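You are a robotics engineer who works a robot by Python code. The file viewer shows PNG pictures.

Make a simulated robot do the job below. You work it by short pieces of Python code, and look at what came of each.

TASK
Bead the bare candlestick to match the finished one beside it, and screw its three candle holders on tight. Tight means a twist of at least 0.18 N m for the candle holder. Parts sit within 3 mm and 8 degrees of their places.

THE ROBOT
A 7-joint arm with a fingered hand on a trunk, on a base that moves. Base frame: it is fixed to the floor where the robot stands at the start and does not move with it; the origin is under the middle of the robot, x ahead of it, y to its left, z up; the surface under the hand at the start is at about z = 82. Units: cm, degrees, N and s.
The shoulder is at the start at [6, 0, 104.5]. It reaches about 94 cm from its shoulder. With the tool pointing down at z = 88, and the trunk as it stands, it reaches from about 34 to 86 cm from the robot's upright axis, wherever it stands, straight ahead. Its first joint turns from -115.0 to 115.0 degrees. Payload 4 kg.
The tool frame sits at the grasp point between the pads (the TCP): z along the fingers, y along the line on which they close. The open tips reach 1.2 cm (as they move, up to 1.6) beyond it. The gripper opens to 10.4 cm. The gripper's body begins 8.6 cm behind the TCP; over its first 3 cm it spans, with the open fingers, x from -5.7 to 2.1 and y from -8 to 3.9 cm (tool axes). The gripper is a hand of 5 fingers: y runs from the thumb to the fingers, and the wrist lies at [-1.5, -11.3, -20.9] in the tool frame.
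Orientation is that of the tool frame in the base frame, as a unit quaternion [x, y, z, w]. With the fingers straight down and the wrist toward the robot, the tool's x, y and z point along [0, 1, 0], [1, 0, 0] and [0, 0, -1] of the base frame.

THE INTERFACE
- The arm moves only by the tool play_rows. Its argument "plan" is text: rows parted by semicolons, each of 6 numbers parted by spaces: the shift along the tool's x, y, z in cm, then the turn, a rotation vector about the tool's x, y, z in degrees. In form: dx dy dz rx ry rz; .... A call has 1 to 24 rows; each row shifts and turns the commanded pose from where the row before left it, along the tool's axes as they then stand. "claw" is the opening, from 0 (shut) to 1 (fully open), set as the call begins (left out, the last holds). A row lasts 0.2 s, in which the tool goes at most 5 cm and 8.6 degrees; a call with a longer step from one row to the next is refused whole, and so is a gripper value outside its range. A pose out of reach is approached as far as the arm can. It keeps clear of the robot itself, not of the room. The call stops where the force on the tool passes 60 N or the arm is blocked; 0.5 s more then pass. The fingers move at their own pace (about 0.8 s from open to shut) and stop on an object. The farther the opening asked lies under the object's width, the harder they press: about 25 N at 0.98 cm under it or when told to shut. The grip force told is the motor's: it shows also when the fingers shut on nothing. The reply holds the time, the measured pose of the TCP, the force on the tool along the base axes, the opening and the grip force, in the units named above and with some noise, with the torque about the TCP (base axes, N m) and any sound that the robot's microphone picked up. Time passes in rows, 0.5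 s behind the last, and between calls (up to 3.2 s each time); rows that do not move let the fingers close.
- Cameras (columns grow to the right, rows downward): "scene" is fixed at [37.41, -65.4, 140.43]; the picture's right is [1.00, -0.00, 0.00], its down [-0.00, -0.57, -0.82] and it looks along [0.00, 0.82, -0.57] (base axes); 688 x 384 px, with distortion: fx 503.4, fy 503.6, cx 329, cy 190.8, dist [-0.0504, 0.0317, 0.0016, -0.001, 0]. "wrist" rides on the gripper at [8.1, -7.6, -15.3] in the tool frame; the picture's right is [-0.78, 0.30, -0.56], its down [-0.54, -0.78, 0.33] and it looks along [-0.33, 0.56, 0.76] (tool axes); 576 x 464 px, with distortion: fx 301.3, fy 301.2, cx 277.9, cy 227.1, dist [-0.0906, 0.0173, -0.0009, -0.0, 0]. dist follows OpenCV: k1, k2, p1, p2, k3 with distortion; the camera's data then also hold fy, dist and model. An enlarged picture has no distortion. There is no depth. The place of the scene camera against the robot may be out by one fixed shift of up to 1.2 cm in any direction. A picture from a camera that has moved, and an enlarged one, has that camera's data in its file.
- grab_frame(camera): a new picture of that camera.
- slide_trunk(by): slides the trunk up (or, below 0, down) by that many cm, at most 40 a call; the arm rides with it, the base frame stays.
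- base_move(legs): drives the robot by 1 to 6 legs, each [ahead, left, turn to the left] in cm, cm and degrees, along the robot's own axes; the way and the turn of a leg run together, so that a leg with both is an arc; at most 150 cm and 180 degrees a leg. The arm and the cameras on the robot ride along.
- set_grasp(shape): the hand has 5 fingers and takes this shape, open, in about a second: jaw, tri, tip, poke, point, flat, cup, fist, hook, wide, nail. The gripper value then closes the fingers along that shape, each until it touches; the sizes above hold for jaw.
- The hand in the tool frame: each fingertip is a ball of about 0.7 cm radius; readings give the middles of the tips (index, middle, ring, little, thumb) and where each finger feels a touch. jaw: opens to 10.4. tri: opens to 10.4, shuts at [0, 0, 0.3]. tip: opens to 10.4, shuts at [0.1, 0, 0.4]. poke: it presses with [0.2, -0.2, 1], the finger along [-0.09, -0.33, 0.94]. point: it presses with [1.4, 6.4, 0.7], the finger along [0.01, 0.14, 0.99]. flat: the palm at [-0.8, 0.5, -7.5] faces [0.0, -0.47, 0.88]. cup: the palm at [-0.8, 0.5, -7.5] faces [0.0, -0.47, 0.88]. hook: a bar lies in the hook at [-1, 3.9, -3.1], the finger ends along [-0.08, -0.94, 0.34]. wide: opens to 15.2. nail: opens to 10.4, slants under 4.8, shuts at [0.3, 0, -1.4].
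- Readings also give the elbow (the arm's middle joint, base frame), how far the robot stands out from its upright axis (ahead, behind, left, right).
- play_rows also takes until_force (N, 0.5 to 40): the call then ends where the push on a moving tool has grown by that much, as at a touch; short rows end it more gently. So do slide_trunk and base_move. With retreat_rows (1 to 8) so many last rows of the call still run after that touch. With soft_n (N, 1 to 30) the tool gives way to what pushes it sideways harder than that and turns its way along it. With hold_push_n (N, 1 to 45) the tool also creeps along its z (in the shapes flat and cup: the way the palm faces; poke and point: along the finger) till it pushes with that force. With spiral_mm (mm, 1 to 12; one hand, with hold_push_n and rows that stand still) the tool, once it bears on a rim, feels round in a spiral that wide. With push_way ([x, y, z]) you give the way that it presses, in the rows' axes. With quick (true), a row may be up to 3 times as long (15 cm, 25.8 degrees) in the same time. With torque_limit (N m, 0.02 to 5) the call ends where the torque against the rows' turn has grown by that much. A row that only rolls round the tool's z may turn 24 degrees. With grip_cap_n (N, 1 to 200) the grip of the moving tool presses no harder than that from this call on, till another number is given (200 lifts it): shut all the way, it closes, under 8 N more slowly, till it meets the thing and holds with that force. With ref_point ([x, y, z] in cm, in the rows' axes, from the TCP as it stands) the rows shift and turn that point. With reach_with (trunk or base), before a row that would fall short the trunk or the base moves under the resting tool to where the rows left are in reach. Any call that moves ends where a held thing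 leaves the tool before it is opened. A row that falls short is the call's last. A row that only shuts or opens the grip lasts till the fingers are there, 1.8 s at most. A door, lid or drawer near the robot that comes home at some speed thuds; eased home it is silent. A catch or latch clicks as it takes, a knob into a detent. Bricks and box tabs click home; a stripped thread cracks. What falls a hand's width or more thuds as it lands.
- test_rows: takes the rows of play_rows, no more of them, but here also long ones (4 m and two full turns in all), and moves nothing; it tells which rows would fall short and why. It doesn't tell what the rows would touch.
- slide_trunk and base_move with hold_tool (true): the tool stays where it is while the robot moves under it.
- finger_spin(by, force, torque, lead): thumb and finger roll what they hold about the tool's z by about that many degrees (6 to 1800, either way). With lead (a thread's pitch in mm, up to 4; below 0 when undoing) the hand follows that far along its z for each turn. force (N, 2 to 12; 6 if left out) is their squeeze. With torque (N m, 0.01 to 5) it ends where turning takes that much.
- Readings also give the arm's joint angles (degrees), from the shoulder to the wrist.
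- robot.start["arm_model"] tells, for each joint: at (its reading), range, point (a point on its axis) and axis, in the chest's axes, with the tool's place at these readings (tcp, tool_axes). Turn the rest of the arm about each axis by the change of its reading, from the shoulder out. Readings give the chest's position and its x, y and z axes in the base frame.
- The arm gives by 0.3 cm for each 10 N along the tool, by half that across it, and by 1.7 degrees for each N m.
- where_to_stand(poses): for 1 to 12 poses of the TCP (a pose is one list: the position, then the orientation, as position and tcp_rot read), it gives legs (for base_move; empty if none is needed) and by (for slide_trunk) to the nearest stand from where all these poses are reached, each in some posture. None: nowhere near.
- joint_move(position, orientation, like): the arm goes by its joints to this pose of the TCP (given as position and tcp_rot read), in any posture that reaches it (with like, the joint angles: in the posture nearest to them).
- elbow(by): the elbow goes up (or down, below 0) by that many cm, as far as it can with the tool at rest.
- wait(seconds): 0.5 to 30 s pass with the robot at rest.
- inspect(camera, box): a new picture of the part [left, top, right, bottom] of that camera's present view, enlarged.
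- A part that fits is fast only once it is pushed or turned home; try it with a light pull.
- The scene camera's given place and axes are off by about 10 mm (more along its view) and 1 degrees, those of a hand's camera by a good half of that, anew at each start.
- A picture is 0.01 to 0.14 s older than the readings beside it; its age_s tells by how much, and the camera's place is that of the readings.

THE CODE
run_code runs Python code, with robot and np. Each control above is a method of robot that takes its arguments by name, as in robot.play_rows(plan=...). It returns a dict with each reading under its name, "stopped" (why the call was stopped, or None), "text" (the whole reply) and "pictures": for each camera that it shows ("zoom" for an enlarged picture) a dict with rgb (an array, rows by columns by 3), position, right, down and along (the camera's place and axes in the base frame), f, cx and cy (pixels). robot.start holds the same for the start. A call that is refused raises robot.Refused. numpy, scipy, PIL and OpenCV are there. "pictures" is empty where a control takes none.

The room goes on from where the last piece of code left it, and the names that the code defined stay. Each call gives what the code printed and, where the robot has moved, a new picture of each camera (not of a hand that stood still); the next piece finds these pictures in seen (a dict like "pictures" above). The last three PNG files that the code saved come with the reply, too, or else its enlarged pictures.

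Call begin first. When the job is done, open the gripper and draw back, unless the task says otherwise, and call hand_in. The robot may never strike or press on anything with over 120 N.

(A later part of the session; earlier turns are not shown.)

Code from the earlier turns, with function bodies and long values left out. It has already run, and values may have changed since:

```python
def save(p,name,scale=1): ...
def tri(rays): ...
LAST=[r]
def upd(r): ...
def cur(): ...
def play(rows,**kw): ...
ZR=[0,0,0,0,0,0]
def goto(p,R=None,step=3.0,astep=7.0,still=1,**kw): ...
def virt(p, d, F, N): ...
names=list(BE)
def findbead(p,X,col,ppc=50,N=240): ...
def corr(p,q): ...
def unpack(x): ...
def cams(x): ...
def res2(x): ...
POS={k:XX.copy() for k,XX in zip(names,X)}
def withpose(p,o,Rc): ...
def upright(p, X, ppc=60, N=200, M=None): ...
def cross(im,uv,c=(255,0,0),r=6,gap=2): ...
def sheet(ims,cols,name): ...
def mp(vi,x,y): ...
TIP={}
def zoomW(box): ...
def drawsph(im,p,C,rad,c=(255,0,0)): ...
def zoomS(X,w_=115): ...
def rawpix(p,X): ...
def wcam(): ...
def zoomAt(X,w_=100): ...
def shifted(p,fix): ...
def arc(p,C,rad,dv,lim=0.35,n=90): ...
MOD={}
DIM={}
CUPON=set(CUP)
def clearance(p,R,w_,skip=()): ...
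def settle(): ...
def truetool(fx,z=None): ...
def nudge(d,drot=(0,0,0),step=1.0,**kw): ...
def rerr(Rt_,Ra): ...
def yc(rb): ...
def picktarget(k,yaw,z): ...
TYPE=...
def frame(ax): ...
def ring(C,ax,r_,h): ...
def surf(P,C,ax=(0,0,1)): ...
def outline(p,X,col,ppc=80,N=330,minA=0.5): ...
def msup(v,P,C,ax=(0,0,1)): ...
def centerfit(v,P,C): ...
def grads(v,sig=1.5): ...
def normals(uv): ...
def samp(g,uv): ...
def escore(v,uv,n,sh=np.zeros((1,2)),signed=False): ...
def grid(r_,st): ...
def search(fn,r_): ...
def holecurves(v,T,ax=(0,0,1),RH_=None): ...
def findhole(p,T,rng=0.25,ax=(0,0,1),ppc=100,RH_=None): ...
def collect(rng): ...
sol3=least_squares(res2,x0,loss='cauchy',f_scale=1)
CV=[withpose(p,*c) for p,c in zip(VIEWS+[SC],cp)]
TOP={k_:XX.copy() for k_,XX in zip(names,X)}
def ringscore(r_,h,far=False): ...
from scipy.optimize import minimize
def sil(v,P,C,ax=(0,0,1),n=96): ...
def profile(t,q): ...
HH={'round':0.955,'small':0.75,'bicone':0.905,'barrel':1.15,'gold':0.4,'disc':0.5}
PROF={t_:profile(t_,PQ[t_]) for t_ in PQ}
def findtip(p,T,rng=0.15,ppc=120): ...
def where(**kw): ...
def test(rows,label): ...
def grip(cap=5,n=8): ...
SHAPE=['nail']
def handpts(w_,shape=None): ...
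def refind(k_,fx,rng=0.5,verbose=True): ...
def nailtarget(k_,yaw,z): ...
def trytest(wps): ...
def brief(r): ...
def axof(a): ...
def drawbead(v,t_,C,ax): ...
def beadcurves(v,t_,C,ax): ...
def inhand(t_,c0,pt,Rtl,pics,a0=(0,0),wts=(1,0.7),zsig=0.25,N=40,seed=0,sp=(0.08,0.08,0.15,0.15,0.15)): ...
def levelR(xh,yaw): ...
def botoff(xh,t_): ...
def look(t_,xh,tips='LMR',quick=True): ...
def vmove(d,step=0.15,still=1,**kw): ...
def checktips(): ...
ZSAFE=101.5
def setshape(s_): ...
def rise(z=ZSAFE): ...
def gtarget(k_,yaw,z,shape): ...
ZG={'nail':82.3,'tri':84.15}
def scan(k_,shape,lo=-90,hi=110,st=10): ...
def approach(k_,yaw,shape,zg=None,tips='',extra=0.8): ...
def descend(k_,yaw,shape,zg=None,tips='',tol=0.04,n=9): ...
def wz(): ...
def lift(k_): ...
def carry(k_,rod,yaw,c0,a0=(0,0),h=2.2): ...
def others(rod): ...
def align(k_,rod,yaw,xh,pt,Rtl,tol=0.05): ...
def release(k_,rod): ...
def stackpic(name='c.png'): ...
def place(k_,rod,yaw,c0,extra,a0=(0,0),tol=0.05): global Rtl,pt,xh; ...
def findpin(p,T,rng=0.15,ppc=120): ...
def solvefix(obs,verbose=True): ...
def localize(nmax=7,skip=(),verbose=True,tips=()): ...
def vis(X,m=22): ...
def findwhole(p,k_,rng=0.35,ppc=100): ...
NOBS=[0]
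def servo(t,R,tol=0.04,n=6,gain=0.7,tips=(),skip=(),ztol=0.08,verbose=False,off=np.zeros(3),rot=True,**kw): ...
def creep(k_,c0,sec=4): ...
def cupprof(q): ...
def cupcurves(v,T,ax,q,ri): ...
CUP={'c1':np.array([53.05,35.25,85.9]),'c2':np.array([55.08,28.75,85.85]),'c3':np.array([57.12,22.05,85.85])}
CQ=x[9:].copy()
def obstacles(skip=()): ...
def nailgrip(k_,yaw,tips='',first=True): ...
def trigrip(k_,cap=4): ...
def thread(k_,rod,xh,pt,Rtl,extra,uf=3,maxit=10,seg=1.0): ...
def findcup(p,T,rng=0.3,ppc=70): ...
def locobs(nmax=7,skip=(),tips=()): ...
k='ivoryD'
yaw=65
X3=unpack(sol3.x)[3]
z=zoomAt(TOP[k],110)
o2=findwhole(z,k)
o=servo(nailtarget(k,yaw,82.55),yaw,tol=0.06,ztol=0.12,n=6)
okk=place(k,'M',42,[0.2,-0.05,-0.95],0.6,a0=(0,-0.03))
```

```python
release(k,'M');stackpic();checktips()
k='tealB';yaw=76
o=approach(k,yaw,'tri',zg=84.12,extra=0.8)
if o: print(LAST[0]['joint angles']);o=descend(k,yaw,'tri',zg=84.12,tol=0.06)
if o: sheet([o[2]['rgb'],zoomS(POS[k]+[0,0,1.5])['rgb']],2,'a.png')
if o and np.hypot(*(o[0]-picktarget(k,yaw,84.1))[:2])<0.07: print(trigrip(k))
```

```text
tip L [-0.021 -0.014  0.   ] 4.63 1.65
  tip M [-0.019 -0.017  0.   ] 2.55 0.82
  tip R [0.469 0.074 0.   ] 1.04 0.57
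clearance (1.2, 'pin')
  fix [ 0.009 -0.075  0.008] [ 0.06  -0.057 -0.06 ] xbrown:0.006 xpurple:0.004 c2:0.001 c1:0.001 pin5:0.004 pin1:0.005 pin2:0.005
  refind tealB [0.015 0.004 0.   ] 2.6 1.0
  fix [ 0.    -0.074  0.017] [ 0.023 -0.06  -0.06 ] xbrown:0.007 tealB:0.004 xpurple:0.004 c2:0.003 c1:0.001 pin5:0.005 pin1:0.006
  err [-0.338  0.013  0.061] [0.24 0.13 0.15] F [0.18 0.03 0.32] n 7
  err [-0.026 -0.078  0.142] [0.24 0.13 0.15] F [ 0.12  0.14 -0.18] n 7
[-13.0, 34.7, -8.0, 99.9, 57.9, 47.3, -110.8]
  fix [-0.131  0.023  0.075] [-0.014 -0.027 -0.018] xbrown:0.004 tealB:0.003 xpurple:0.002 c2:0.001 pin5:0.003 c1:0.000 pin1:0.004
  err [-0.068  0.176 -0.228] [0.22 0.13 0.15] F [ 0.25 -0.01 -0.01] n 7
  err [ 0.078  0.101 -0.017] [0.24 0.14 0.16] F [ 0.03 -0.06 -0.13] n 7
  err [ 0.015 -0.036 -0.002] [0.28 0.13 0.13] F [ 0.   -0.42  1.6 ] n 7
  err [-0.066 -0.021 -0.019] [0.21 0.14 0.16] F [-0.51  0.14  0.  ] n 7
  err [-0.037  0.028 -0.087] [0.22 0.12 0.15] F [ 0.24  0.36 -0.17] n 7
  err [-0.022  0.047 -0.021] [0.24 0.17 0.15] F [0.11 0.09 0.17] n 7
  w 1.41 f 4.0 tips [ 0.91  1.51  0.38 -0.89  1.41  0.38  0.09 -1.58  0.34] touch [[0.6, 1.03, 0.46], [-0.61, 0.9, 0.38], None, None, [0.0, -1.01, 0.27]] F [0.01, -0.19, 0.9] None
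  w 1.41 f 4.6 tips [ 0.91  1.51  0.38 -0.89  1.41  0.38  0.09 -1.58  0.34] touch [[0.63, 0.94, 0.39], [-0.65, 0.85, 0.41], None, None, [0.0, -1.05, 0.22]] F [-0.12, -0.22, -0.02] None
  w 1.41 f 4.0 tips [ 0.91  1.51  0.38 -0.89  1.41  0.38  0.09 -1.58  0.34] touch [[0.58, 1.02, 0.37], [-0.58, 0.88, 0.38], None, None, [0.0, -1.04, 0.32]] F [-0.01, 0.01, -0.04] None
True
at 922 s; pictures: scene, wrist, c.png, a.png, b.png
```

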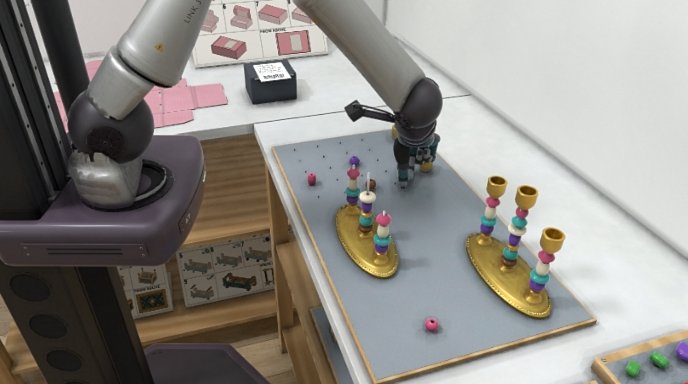

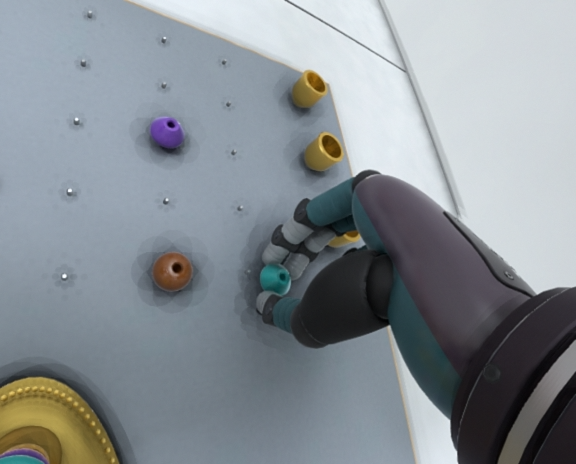

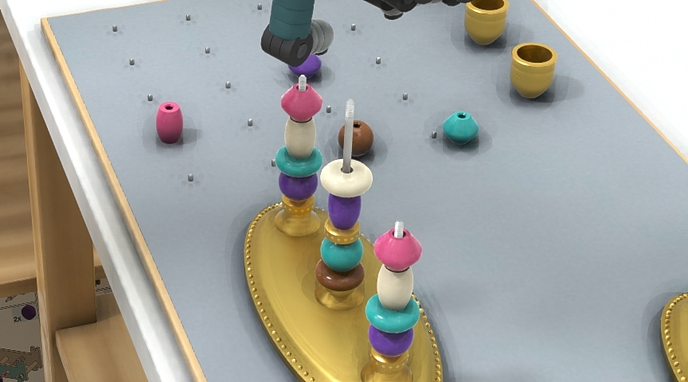

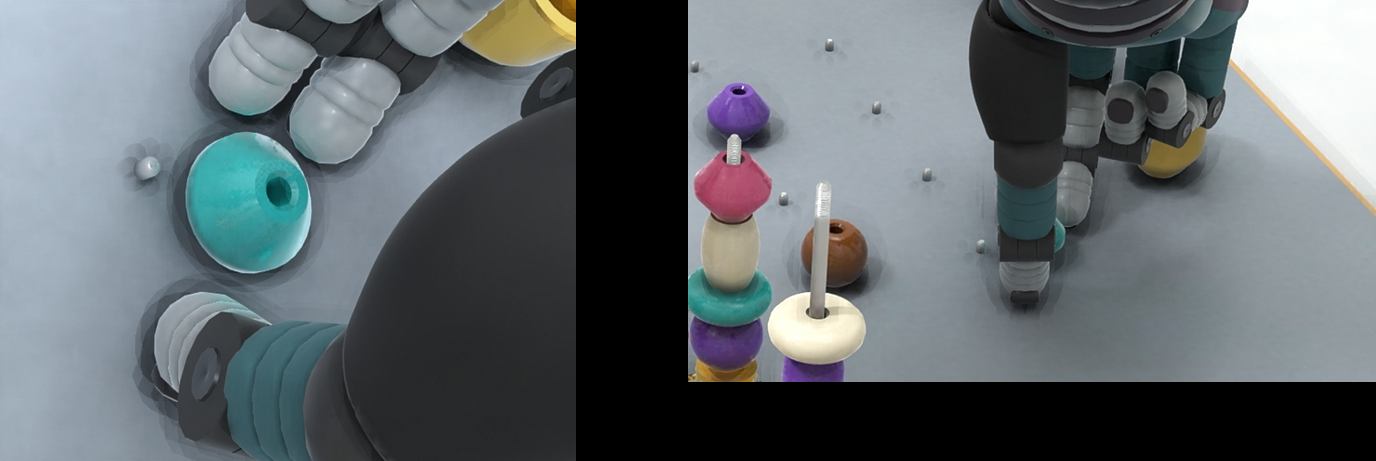

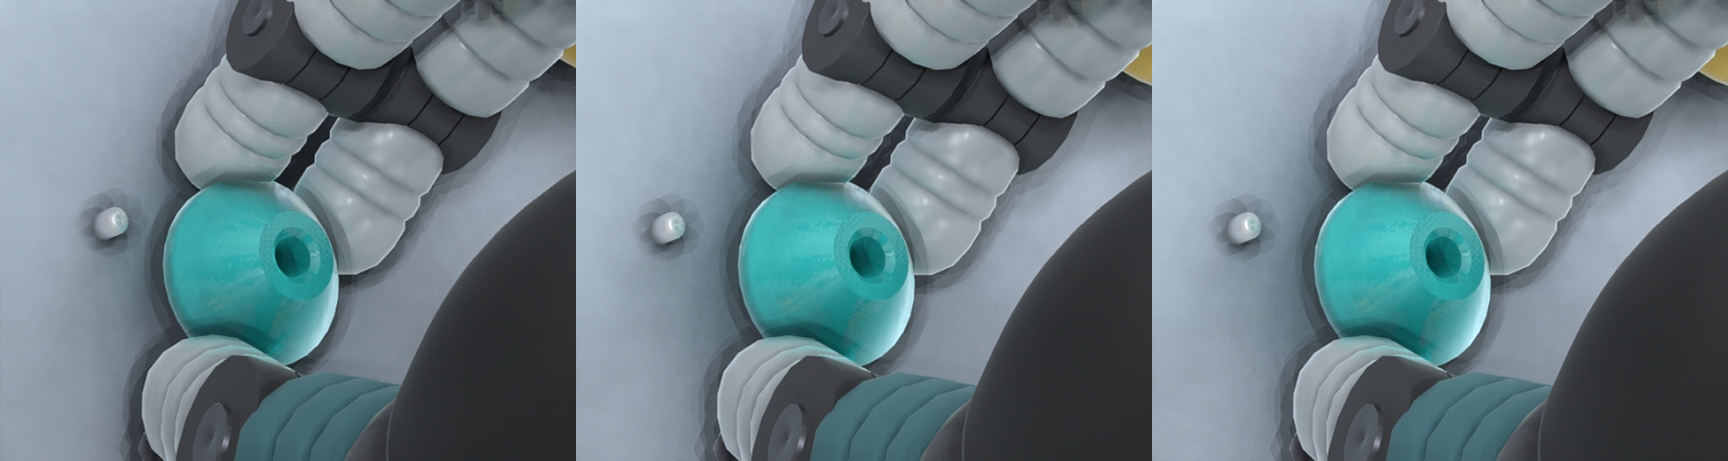

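```python
okk=place(k,'M',42,[0,0.08,0.45],1.0);print(okk)
```

```text
w 1.41 f 4.0 tips [ 0.91  1.51  0.38 -0.89  1.41  0.38  0.09 -1.58  0.34] touch [[0.53, 1.01, 0.4], [-0.6, 0.93, 0.35], None, None, [-0.05, -1.02, 0.27]] F [0.45, 0.15, -0.25] None
  in hand: centre [0.007 0.121 0.45 ] tilt deg [ 2.2 -1.4] score 8.86
  bottom [43.564  0.08  98.425] axis [-2.4  1. ]
  in hand: centre [-0.004  0.111  0.45 ] tilt deg [ 3.  -0.6] score 9.04
  bottom [43.621  0.037 97.874] axis [-0.3  1.1]
  fix [ 0.066 -0.024 -0.003] [-0.068 -0.062 -0.015] tipL:0.013 tipR:0.004 xpink:0.011 xbrown:0.009 xpurple:0.001 pinkR:0.004 c3:0.010
  err [ 0.017 -0.066 -0.095] [ 0.22 -0.3  -0.17] F [-0.24  0.09  0.52] n 7
  err [ 0.037 -0.014 -0.042] [ 0.22 -0.29 -0.17] F [ 0.14  0.   -0.38] n 7
  depth 0.66 off [ 0.037 -0.036] F [-0.25 -0.16  0.03] w 1.41 4.1 [7]
  depth 1.65 off [ 0.023 -0.049] F [-0.06  0.58  0.05] w 1.26 4.0 [7]
  depth 2.90 off [-0.011 -0.091] F [ 0.49  1.11 -0.03] w 1.19 4.5 [7]
  in hand: centre [0.054 0.179 0.499] tilt deg [ 0.4 -2.7] score 7.91
  bottom [43.518  0.154 93.4  ] axis [ 0.4 -3.1]
  final depth 2.94 of 1.81 off [-0.005  0.052]
True
at 941 s; pictures: scene, wrist, b.png, a.png
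```

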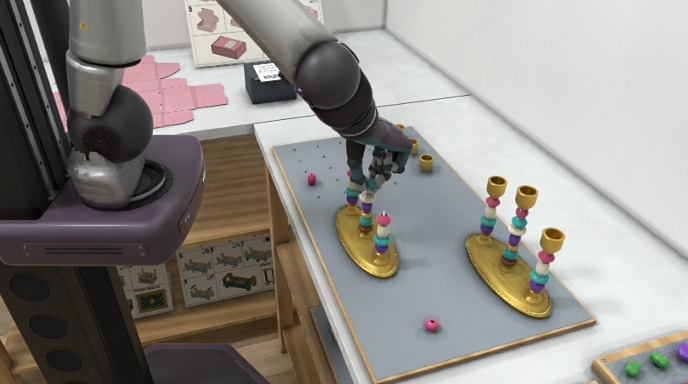

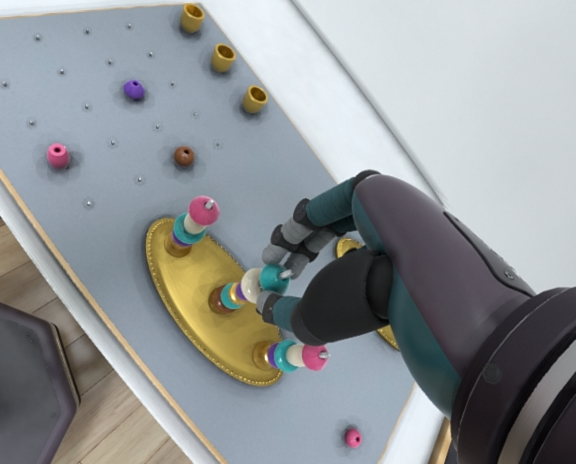

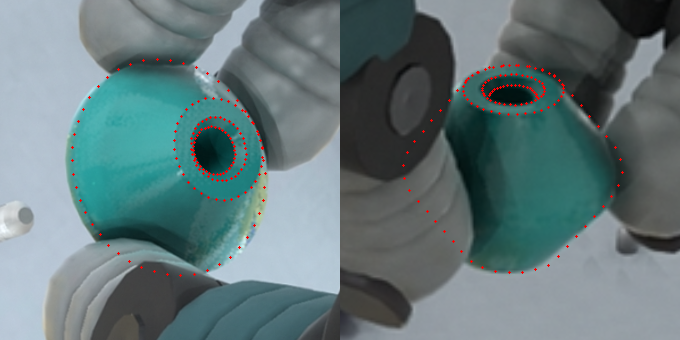

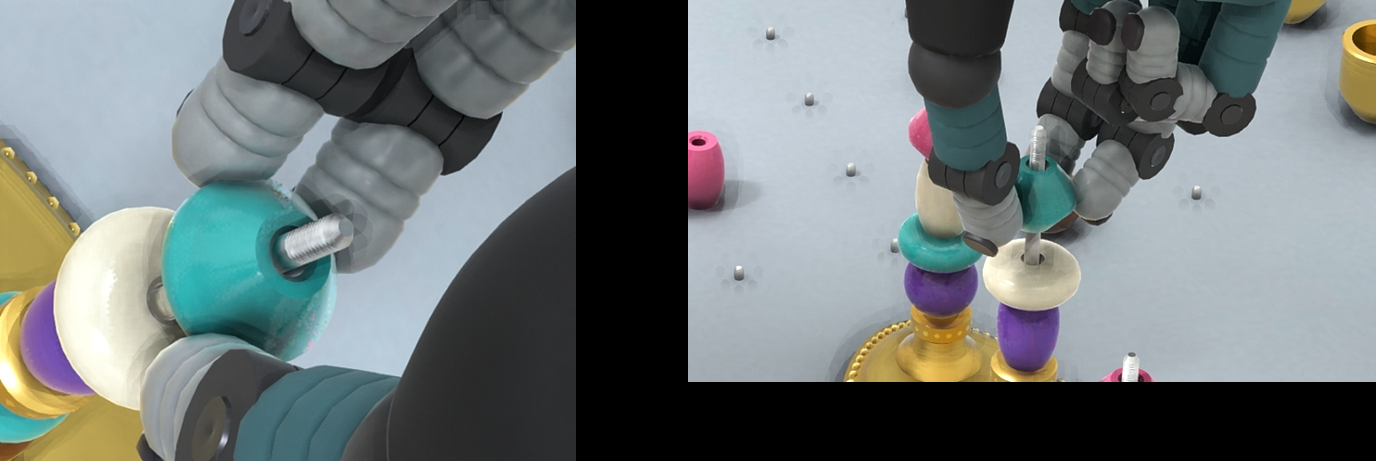

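```python
release(k,'M');stackpic()
k='pinkR';yaw=35;T0=TOP[k].copy()
rise();goto(picktarget(k,yaw,ZSAFE),yaw,claw=2.5/10.4,still=2);print(clearance(picktarget(k,yaw,84.1),yaw,2.5,(k,)))
goto(picktarget(k,yaw,88),yaw,step=2)
o=servo(picktarget(k,yaw,88),yaw,tol=0.12,ztol=0.25,n=2)
o=descend(k,yaw,'tri',zg=84.2,tol=0.06)
def touchpos(k_,yaw,zt):
    pt,Rtl,zw=where();d=TOP[k_]-zw['position'];d/=np.linalg.norm(d)
    return pt+d*(zt-pt[2])/d[2] if NOBS[0]==1 else pt,pt
for att in range(7):
    r=play([[0,0,0.07,0,0,0]]*7,until_force=2.0);settle();p1,p2=touchpos(k,yaw,84.13);e=p1-picktarget(k,yaw,84.13);print(e,p2[2],LAST[0]['mean force'],NOBS)
    if np.hypot(*e[:2])<0.05 or NOBS[0]==0: break
    vmove([-0.7*e[0],-0.7*e[1],0.22],step=0.12)
save(wz(),'a.png')
```

```text
(6.9, 'mbase')
  fix [-0.099 -0.046 -0.053] [-0.003  0.006  0.   ] pinkR:0.000
  err [-0.147  0.09   0.077] [ 0.52  0.31 -0.06] F [ 0.29 -0.19  0.23] n 1
  err [-0.024 -0.002 -0.064] [-0.07 -0.17 -0.03] F [-0.06  0.    0.06] n 1
  fix [-0.032  0.015 -0.024] [-0.  0.  0.] pinkR:0.000
  err [-0.007  0.117 -0.335] [-0.18 -0.2  -0.08] F [0.02 0.07 0.02] n 1
  err [-0.011  0.032  0.055] [-0.1  -0.19 -0.04] F [ 0.25 -0.1  -0.31] n 1
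STOPPED: stopped in row 4: the force on the tool changed by as much as was asked; the commanded pose now lies on the row's line, as far along as the tool got
[-0.041  0.013  0.   ] 84.07100738581279 [-0.28, 0.14, -0.39] [1]
at 958 s; pictures: scene, wrist, c.png, a.png
```

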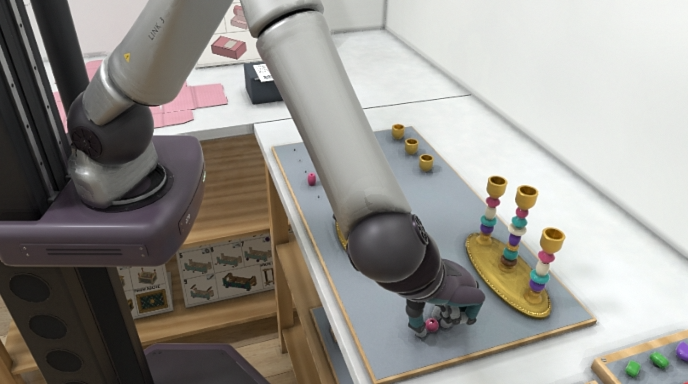

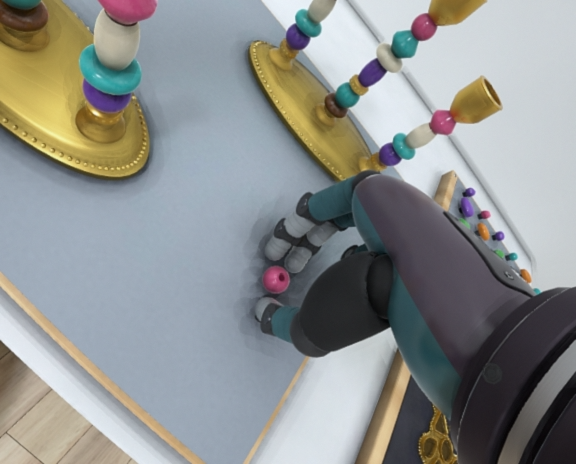

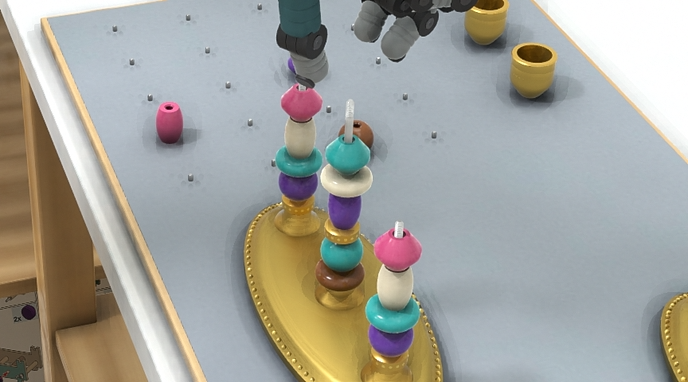

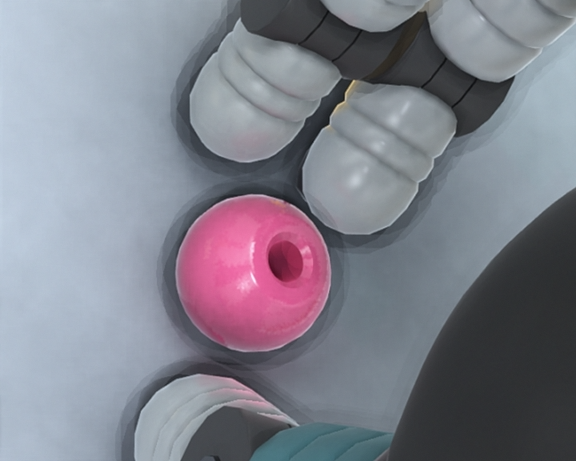

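```python
g=trigrip(k,3.5);print(g)
if g: print(creep(k,[0,0.03,0.57],6));brief(LAST[0])
```

```text
w 1.09 f 3.2 tips [ 0.99  1.11  0.41 -0.89  1.04  0.39  0.03 -1.5   0.35] touch [[0.59, 0.9, 0.73], [-0.42, 0.56, 0.46], None, None, [-0.08, -0.96, 0.31]] F [-0.22, -0.02, 0.58] None
  w 1.08 f 3.6 tips [ 0.74  1.02  0.43 -0.74  1.    0.37  0.03 -1.5   0.35] touch [[0.66, 0.64, 0.34], [-0.48, 0.62, 0.37], None, None, [-0.02, -0.89, 0.26]] F [-0.09, -0.46, 0.16] None
  w 1.08 f 3.3 tips [ 0.74  1.02  0.43 -0.74  1.    0.37  0.03 -1.5   0.35] touch [[0.68, 0.63, 0.37], [-0.48, 0.53, 0.42], None, None, [-0.07, -0.89, 0.32]] F [-0.03, 0.04, -0.27] None
True
  in hand: centre [ 0.01  -0.047  0.564] tilt deg [-1.6 -0.6] score 4.81
  in hand: centre [ 0.009 -0.046  0.565] tilt deg [-1.6 -0.6] score 4.91
0.0014398084927304212
  w 1.08 f 3.2 tips [ 0.74  1.02  0.43 -0.74  1.    0.37  0.03 -1.5   0.35] touch [[0.61, 0.58, 0.45], [-0.52, 0.54, 0.43], None, None, [-0.06, -0.91, 0.29]] F [-0.02, 0.0, 0.02] None
at 969 s; pictures: scene, wrist, b.png
```

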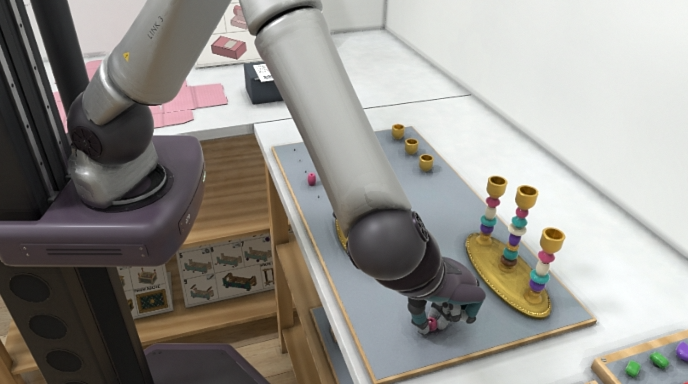

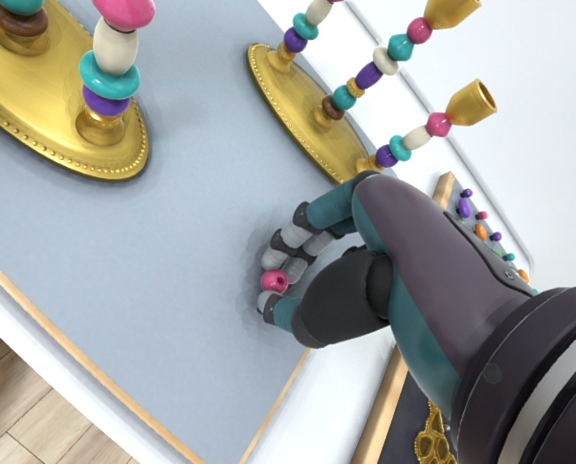

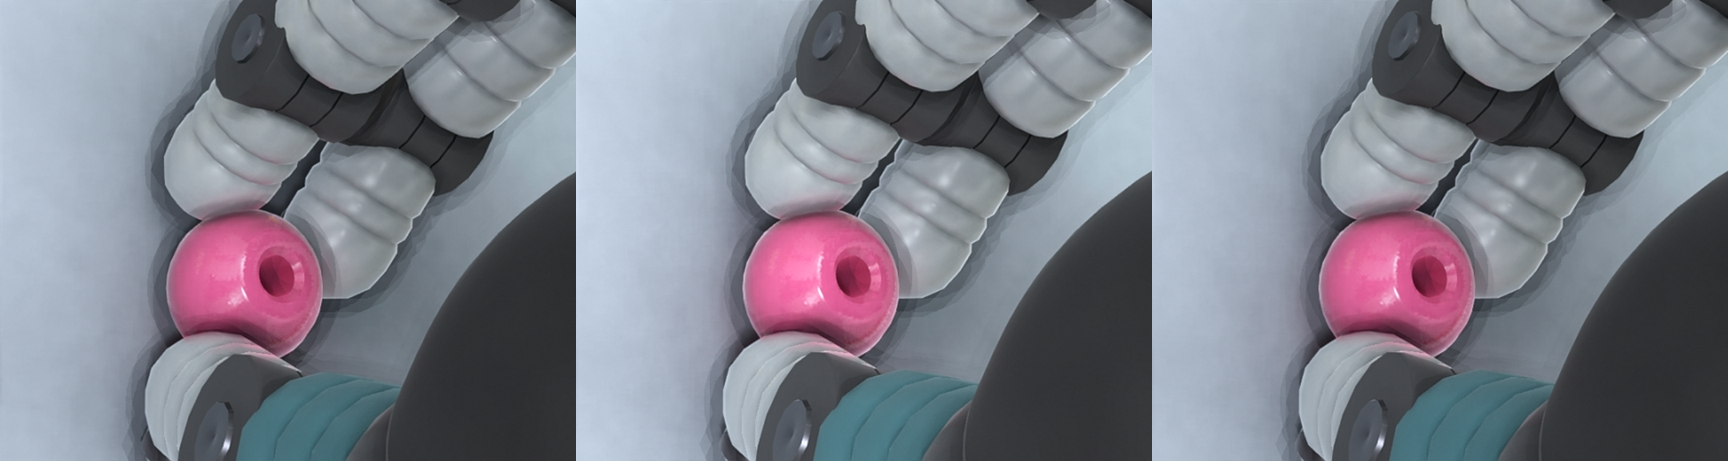

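```python
okk=place(k,'M',42,[0.01,-0.04,0.57],0.35);print(okk)
```

```text
w 1.08 f 4.5 tips [ 0.74  1.02  0.43 -0.74  1.    0.37  0.03 -1.5   0.35] touch [[0.61, 0.57, 0.44], [-0.52, 0.62, 0.37], None, None, [-0.08, -0.92, 0.27]] F [-0.38, -0.48, 0.47] None
  in hand: centre [-0.023 -0.023  0.605] tilt deg [-0.4 -1.1] score 7.69
  bottom [43.521  0.043 98.474] axis [-0.5 -1.3]
  fix [0.036 0.063 0.053] [-0.119 -0.044  0.029] tipL:0.013 tipR:0.005 xpink:0.013 xbrown:0.011 xpurple:0.003 c3:0.007 pin4:0.009
  err [-0.011  0.003 -0.092] [-0.34 -0.08 -0.25] F [-0.4  -0.3   0.17] n 7
  depth 0.50 off [-0.046 -0.04 ] F [ 0.54  0.11 -0.07] w 1.09 3.2 [7]
  depth 1.47 off [-0.048 -0.038] F [0.74 0.3  0.09] w 1.09 4.1 [7]
  depth 1.85 off [0.024 0.025] F [0.57 0.28 0.1 ] w 1.09 3.6 [7]
  in hand: centre [-0.008 -0.036  0.594] tilt deg [-0.4 -0.8] score 7.80
  bottom [43.524  0.127 94.5  ] axis [0.3 0.4]
  final depth 1.84 of 1.50 off [0.002 0.024]
True
at 986 s; pictures: scene, wrist, b.png, a.png
```

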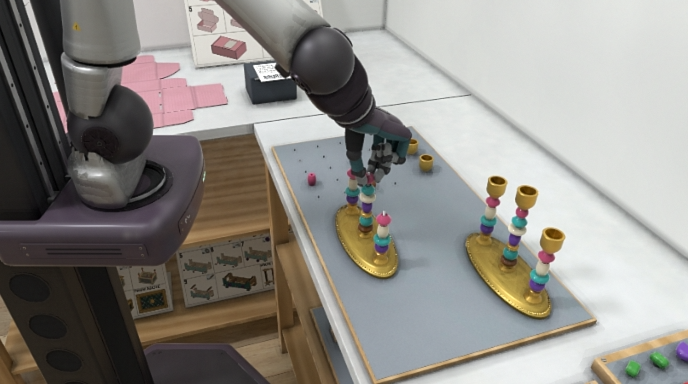

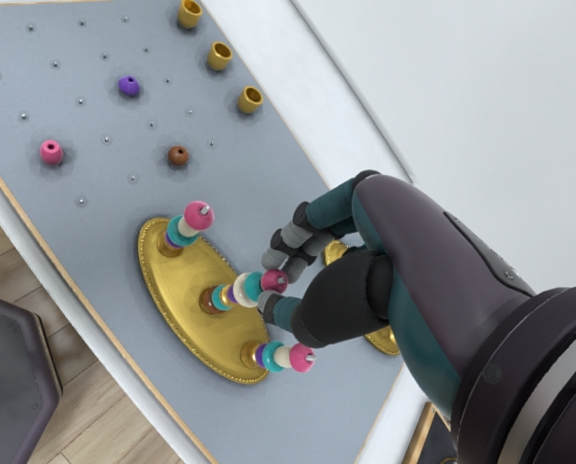

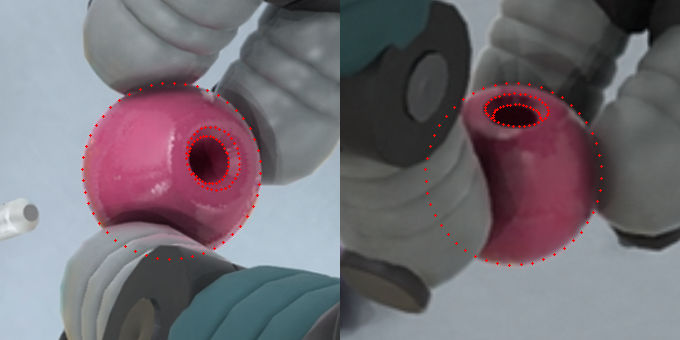

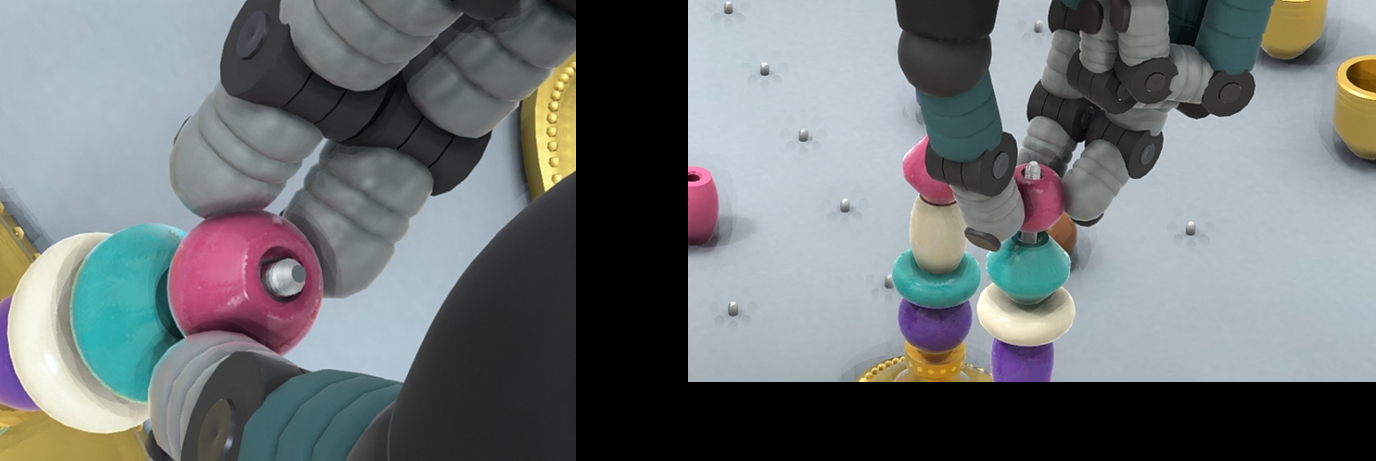

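```python
release(k,'M');rise(103);goto([52,12,104],20);settle()
a=zoomS(TIP['M']-[0,0,5.5],200);b=zoomS(MOD['M']-[0,0,8],240)
va=upright(a,TIP['M']-[0,0,5.5],ppc=38,N=560,M=700);vb=upright(b,MOD['M']-[0,0,7.7],ppc=38,N=560,M=700);sheet([va['rgb'],vb['rgb']],2,'a.png')
for k_ in 'LMR':
    rs=[]
    for vi,p in enumerate(CV):
        if (MOD[k_]-p['position'])@p['along']<8: continue
        o=findcup(p,MOD[k_],0.35)
        if o and o[1]>2.6 and o[1]/o[2]>1.8: rs.append((p['position'],o[0]))
    while len(rs)>2:
        X_,e_=tri(rs)
        if max(e_)<0.03: break
        rs.pop(int(np.argmax(e_)))
    X_,e_=tri(rs);print(k_,X_,len(rs),np.round(e_,3),'over tip',X_[2]-TIP[k_][2]);MOD[k_]=X_
```

```text
L [62.931 -1.725 96.057] 7 [0.006 0.    0.006 0.007 0.015 0.002 0.007] over tip 2.2400641848565215
M [64.86  -8.049 98.58 ] 6 [0.007 0.001 0.012 0.007 0.019 0.009] over tip 2.2367385575133483
R [ 66.794 -14.369  96.052] 4 [0.007 0.008 0.003 0.008] over tip 2.245718695947943
at 994 s; pictures: scene, wrist, a.png
```

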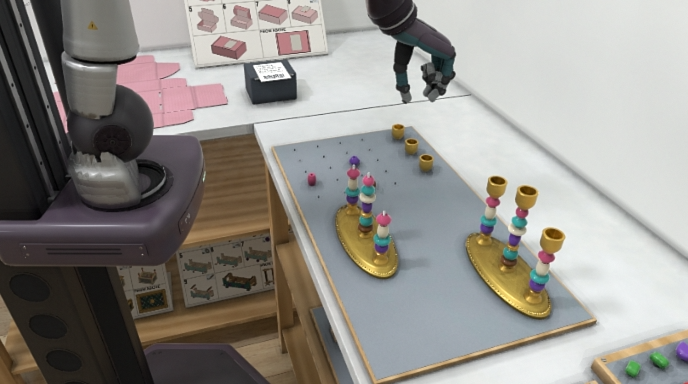

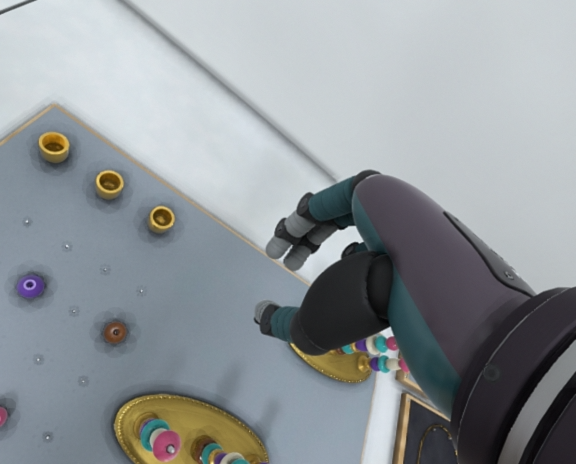

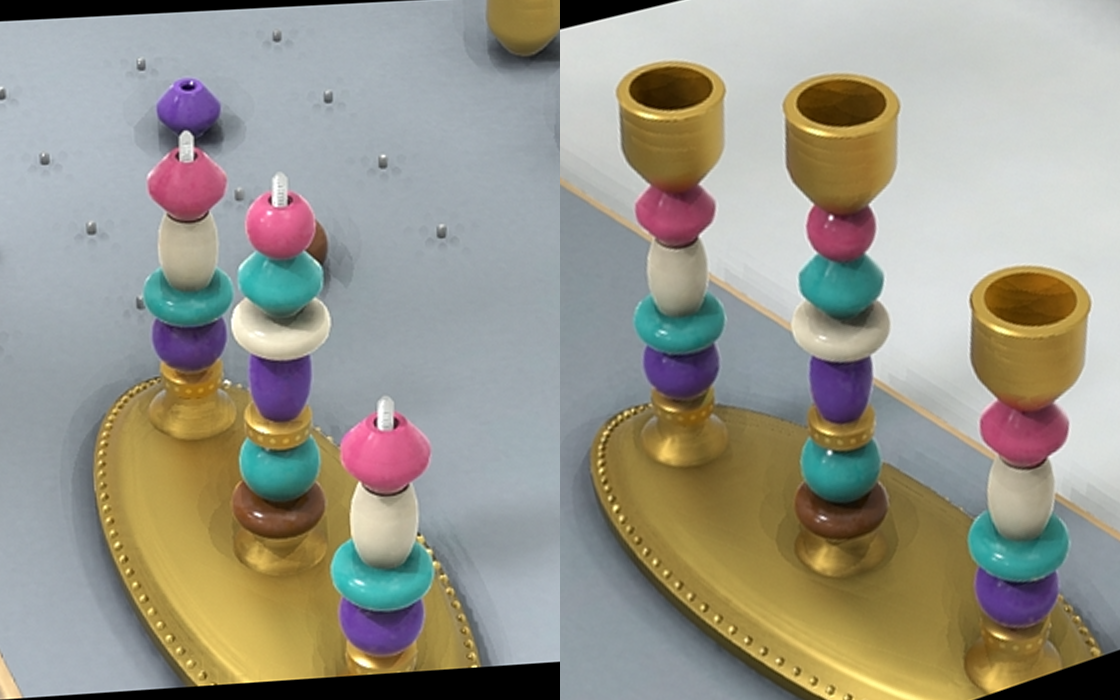

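```python
HH['cup']=1.485;CQ[2]=2.97;CQ[1]=1.355;CQ[4]=0.6
PROF['cup']=cupprof(CQ[:5])+[0,HH['cup']]
_bc=beadcurves
def beadcurves(v,t_,C,ax):
    if t_!='cup': return _bc(v,t_,C,ax)
    return cupcurves(v,C+ax*HH['cup'],ax,CQ[:5],CQ[5])
for c in CUP: TYPE[c]='cup';DIM[c]=(1.36,1.485);POS[c]=CUP[c]-[0,0,1.485]
def inhand(t_,c0,pt,Rtl,pics,a0=(0,0),wts=(1,0.7),zsig=0.25,seed=0,sp=(0.08,0.08,0.15,0.15,0.15)):
    C0=pt+Rtl@c0
    vs=[virt(p,C0-p['position'],100*np.linalg.norm(C0-p['position']),480 if t_=='cup' else 340) for p in pics]
    mk=lambda sig:[grads(dict(v),sig) for v in vs]
    def f(x,G):
        C=pt+Rtl@x[:3];ax=Rtl@axof(x[3:]);s_=0
        for v,w_ in zip(G,wts):
            for uv,n,ww in beadcurves(v,t_,C,ax): s_+=w_*ww*escore(v,uv,n)[0]
        return -s_+0.03*((x[2]-c0[2])/zsig)**2
    G1,G2=mk(3.5),mk(1.6);best=None;rng=np.random.default_rng(seed)
    x0=np.r_[c0,a0];xs=[x0]+[x0+rng.normal(size=5)*sp for _ in range(600)]
    xs.sort(key=lambda x:f(x,G1));cands=[]
    for x in xs[:8]:
        s_=minimize(f,x,args=(G1,),method='Nelder-Mead',options=dict(initial_simplex=np.vstack([x,x+np.diag([.04,.04,.06,.06,.06])]),xatol=5e-3,fatol=2e-3,maxfev=160));cands.append((f(s_.x,G2),s_.x))
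    cands.sort(key=lambda c:c[0])
    for _,x in cands[:3]:
        s_=minimize(f,x,args=(G2,),method='Nelder-Mead',options=dict(initial_simplex=np.vstack([x,x+np.diag([.015,.015,.02,.03,.03])]),xatol=1e-3,fatol=3e-4,maxfev=300))
        if best is None or s_.fun<best.fun: best=s_
    x=best.x;ims=[drawbead(v,t_,pt+Rtl@x[:3],Rtl@axof(x[3:])) for v in vs]
    print('  in hand: centre',x[:3],'tilt deg',np.degrees(np.arctan(x[3:])).round(1),'score %.2f'%-best.fun)
    return x,ims
def wzc(): return zoomW([218,228,338,332])
def look(t_,xh,tips='LMR',quick=True):
    fx=localize(tips=tips,verbose=False);pt,Rtl,zw=truetool(fx,wzc() if t_=='cup' else zoomW([232,232,332,312]));zs_=zoomS(pt+Rtl@xh[:3])
    xh,ims=inhand(t_,xh[:3],pt,Rtl,[zw,zs_],a0=xh[3:],sp=(0.04,0.04,0.06,0.04,0.04) if quick else (0.08,0.08,0.12,0.08,0.08))
    print('  bottom',pt+Rtl@botoff(xh,t_),'axis',np.degrees((Rtl@axof(xh[3:]))[:2]).round(1),NOBS)
    return xh,ims,pt,Rtl,zw,zs_
ZG['tri']=85.2
for c in CUP: scan(c,'tri',-40,80)
def cuppick(c,yaw):
    rise(103 if SHAPE[0]!='tri' else ZSAFE);setshape('tri');z0=max(cur()[0][2],ZSAFE)
    print('clearance',[clearance(picktarget(c,yaw,z),yaw,3.8,(c,)) for z in (85.2,87,89)])
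    goto(picktarget(c,yaw,z0),yaw,claw=3.8/10.4,still=2);goto(picktarget(c,yaw,88.5),yaw,step=2)
    o=servo(picktarget(c,yaw,88.5),yaw,tol=0.12,ztol=0.25,n=2)
    r=nudge(np.r_[(picktarget(c,yaw,0)-o[0])[:2]*0.5,85.3-o[0][2]],step=0.6,until_force=3)
    if r['stopped']: return None
    return servo(picktarget(c,yaw,85.2),yaw,tol=0.05,ztol=0.12,n=8)
k='c3';yaw=20;o=cuppick(k,yaw)
xh,ims,pt,Rtl,zw,zs_=look('cup',np.r_[0,0.09,0.88,0,0],tips='');print(POS[k]-[0,0,1.485]);sheet(ims,2,'a.png')
```

```text
c1 tri -40:1.2(c2) -30:1.8(c2) -20:1.9(c2) -10:2.1(c2) 0:2.1(c2) 10:2.3(c2) 20:2.7(c2) 30:3.1(c2) 40:3.4(c2) 50:3.6(c2) 60:3.1(c2) 70:2.6(c2) 80:2.2(c2)
c2 tri -40:1.2(c3) -30:1.8(c3) -20:1.9(c3) -10:2.1(c3) 0:2.1(c3) 10:2.3(c3) 20:2.7(c3) 30:3.1(c3) 40:3.4(c1) 50:2.7(c1) 60:2.1(c1) 70:1.4(c1) 80:0.9(c1)
c3 tri -40:2.4(c2) -30:2.9(c2) -20:3.4(c2) -10:3.9(c2) 0:4.4(c2) 10:4.7(pin) 20:4.2(c2) 30:3.8(c2) 40:3.3(c2) 50:2.7(c2) 60:2.1(c2) 70:1.4(c2) 80:0.9(c2)
clearance [(4.3, 'c2'), (4.3, 'c2'), (4.9, 'c2')]
  fix [ 0.051 -0.097  0.033] [-0.016 -0.043  0.045] c2:0.005 c1:0.004 c3:0.008 pin3:0.003 pin6:0.003
  err [ 0.2   -0.253  0.102] [-0.    0.11  0.15] F [ 0.11  0.2  -0.17] n 5
  err [ 0.1    0.054 -0.003] [-0.04 -0.01  0.1 ] F [ 0.14  0.16 -0.19] n 6
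  fix [-0.05   0.059 -0.087] [ 0.018 -0.053 -0.089] c2:0.006 c1:0.004 c3:0.005 pin3:0.005 pin6:0.002
  err [ 0.024  0.038 -0.377] [-0.02  0.22  0.17] F [-0.28 -0.31 -0.21] n 5
  err [ 0.03  -0.055  0.022] [-0.    0.11  0.16] F [0.   0.38 0.01] n 5
  err [-0.056  0.057  0.115] [-0.02  0.17  0.16] F [ 0.55 -0.18  0.16] n 5
  err [ 0.056 -0.03  -0.001] [-0.01  0.14  0.16] F [-0.29 -0.18 -0.01] n 5
  err [-0.032 -0.019  0.092] [-0.02  0.16  0.17] F [ 0.03  0.18 -0.04] n 5
  in hand: centre [-0.003  0.048  0.807] tilt deg [0.  0.4] score 13.61
  bottom [57.228 22.087 82.816] axis [0.2 0.1] [5]
[57.239 22.089 82.824]
at 1006 s; pictures: scene, wrist, a.png
```

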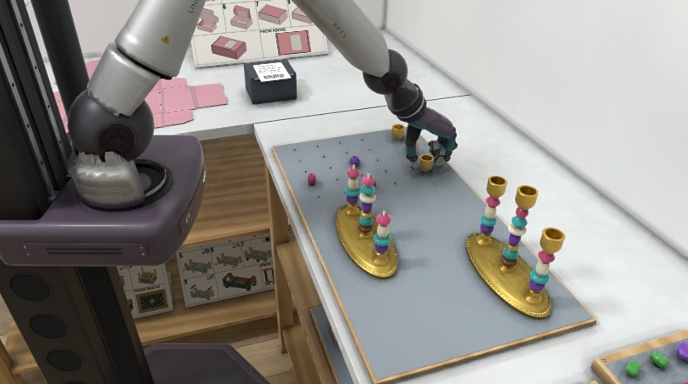

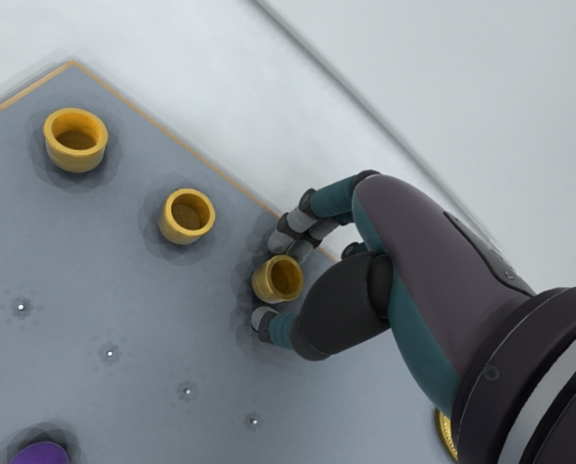

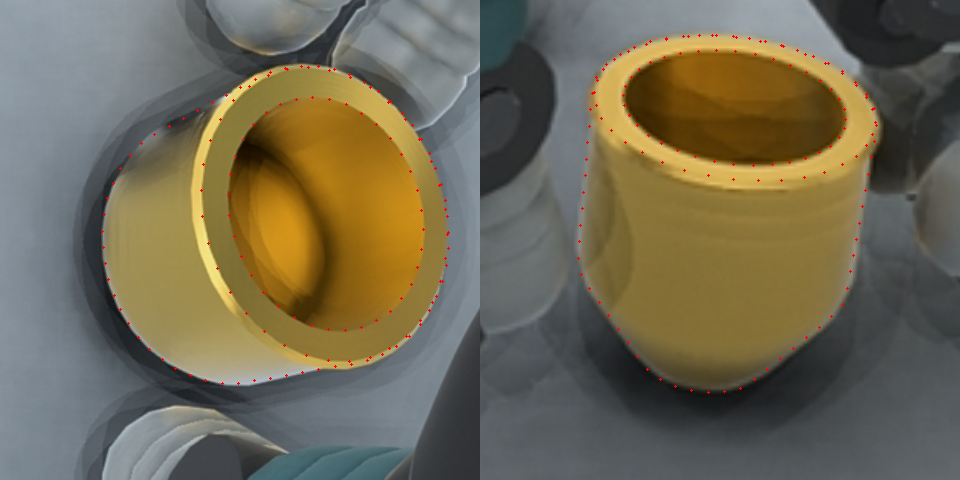

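```python
def cupgrip(c,cap=7):
    r=grip(cap,7);brief(r);im1=wzc()['rgb']
    r=play([[0,0,-0.15,0,0,0]]*3+[ZR]*3);brief(r);im2=wzc()['rgb']
    if r['stopped']: return False
    r=upd(robot.wait(seconds=1.5));brief(r);im3=wzc()['rgb'];sheet([im1,im2,im3],3,'b.png')
    tc=r.get('touch') or [None]*5
    return all(tc[i] is not None for i in (0,1,4))
g=cupgrip(k);print(g)
if g:
    CUPON.discard(k);ZSAFE=102.5
    if lift(k):
        rod='R';o=carry(k,rod,30,np.array([0,0.05,0.81]),h=2.5);xh,ims,pt,Rtl,zw,zs_=o;sheet(ims,2,'a.png')
        p_=TIP[rod]+[0,0,2.2]
        print(trytest([(p_,a) for a in (30,70,100,120,80,40,0,-40,-80,-100,-120)]))
        print([(a,clearance(p_,a,2.7,('rodR',))) for a in range(-120,121,20)])
```

```text
w 2.03 f 6.5 tips [ 0.84  1.82  0.42 -0.91  1.74  0.41 -0.05 -1.88  0.24] touch [[0.64, 1.31, 0.39], [-0.61, 1.25, 0.36], None, None, [0.07, -1.23, 0.41]] F [0.05, 0.03, 0.05] None
  w 2.24 f 6.7 tips [ 0.95  1.83  0.37 -0.91  1.74  0.41 -0.05 -1.88  0.24] touch [[0.63, 1.32, 0.36], [-0.58, 1.31, 0.44], None, None, [0.11, -1.32, 0.32]] F [0.3, 0.1, -0.69] None
  w 2.16 f 7.4 tips [ 0.95  1.83  0.37 -0.91  1.74  0.41  0.1  -1.94  0.24] touch [[0.55, 1.28, 0.41], [-0.63, 1.29, 0.41], None, None, [0.08, -1.21, 0.25]] F [0.04, -0.15, -0.59] None
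True
  w 1.94 f 4.9 tips [ 0.86  1.78  0.35 -0.91  1.74  0.41  0.   -1.92  0.35] touch [[0.59, 1.35, 0.41], [-0.59, 1.34, 0.38], None, None, [0.11, -1.26, 0.3]] F [-0.11, -0.36, -0.44] None
  in hand: centre [0.011 0.058 0.848] tilt deg [-0.1  0.8] score 11.89
  bottom [45.347 -6.148 95.98 ] axis [0.8 0.3] [7]
every row is in reach
fingertips at the last pose, as now bent (base frame): [[45.3, -8.2, 95.7], [43.8, -7.3, 95.7], [43.5, -4.7, 102.6], [42.5, -4.0, 103.1], [46.4, -4.6, 95.8]]
[(-120, (3.6, 'stM')), (-100, (2.9, 'stM')), (-80, (2.6, 'stM')), (-60, (2.6, 'stM')), (-40, (3.1, 'stM')), (-20, (3.8, 'stM')), (0, (4.6, 'stM')), (20, (4.3, 'stM')), (40, (3.5, 'stM')), (60, (2.4, 'stM')), (80, (1.6, 'stM')), (100, (1.5, 'stM')), (120, (1.4, 'stM'))]
at 1022 s; pictures: scene, wrist, b.png, a.png
```

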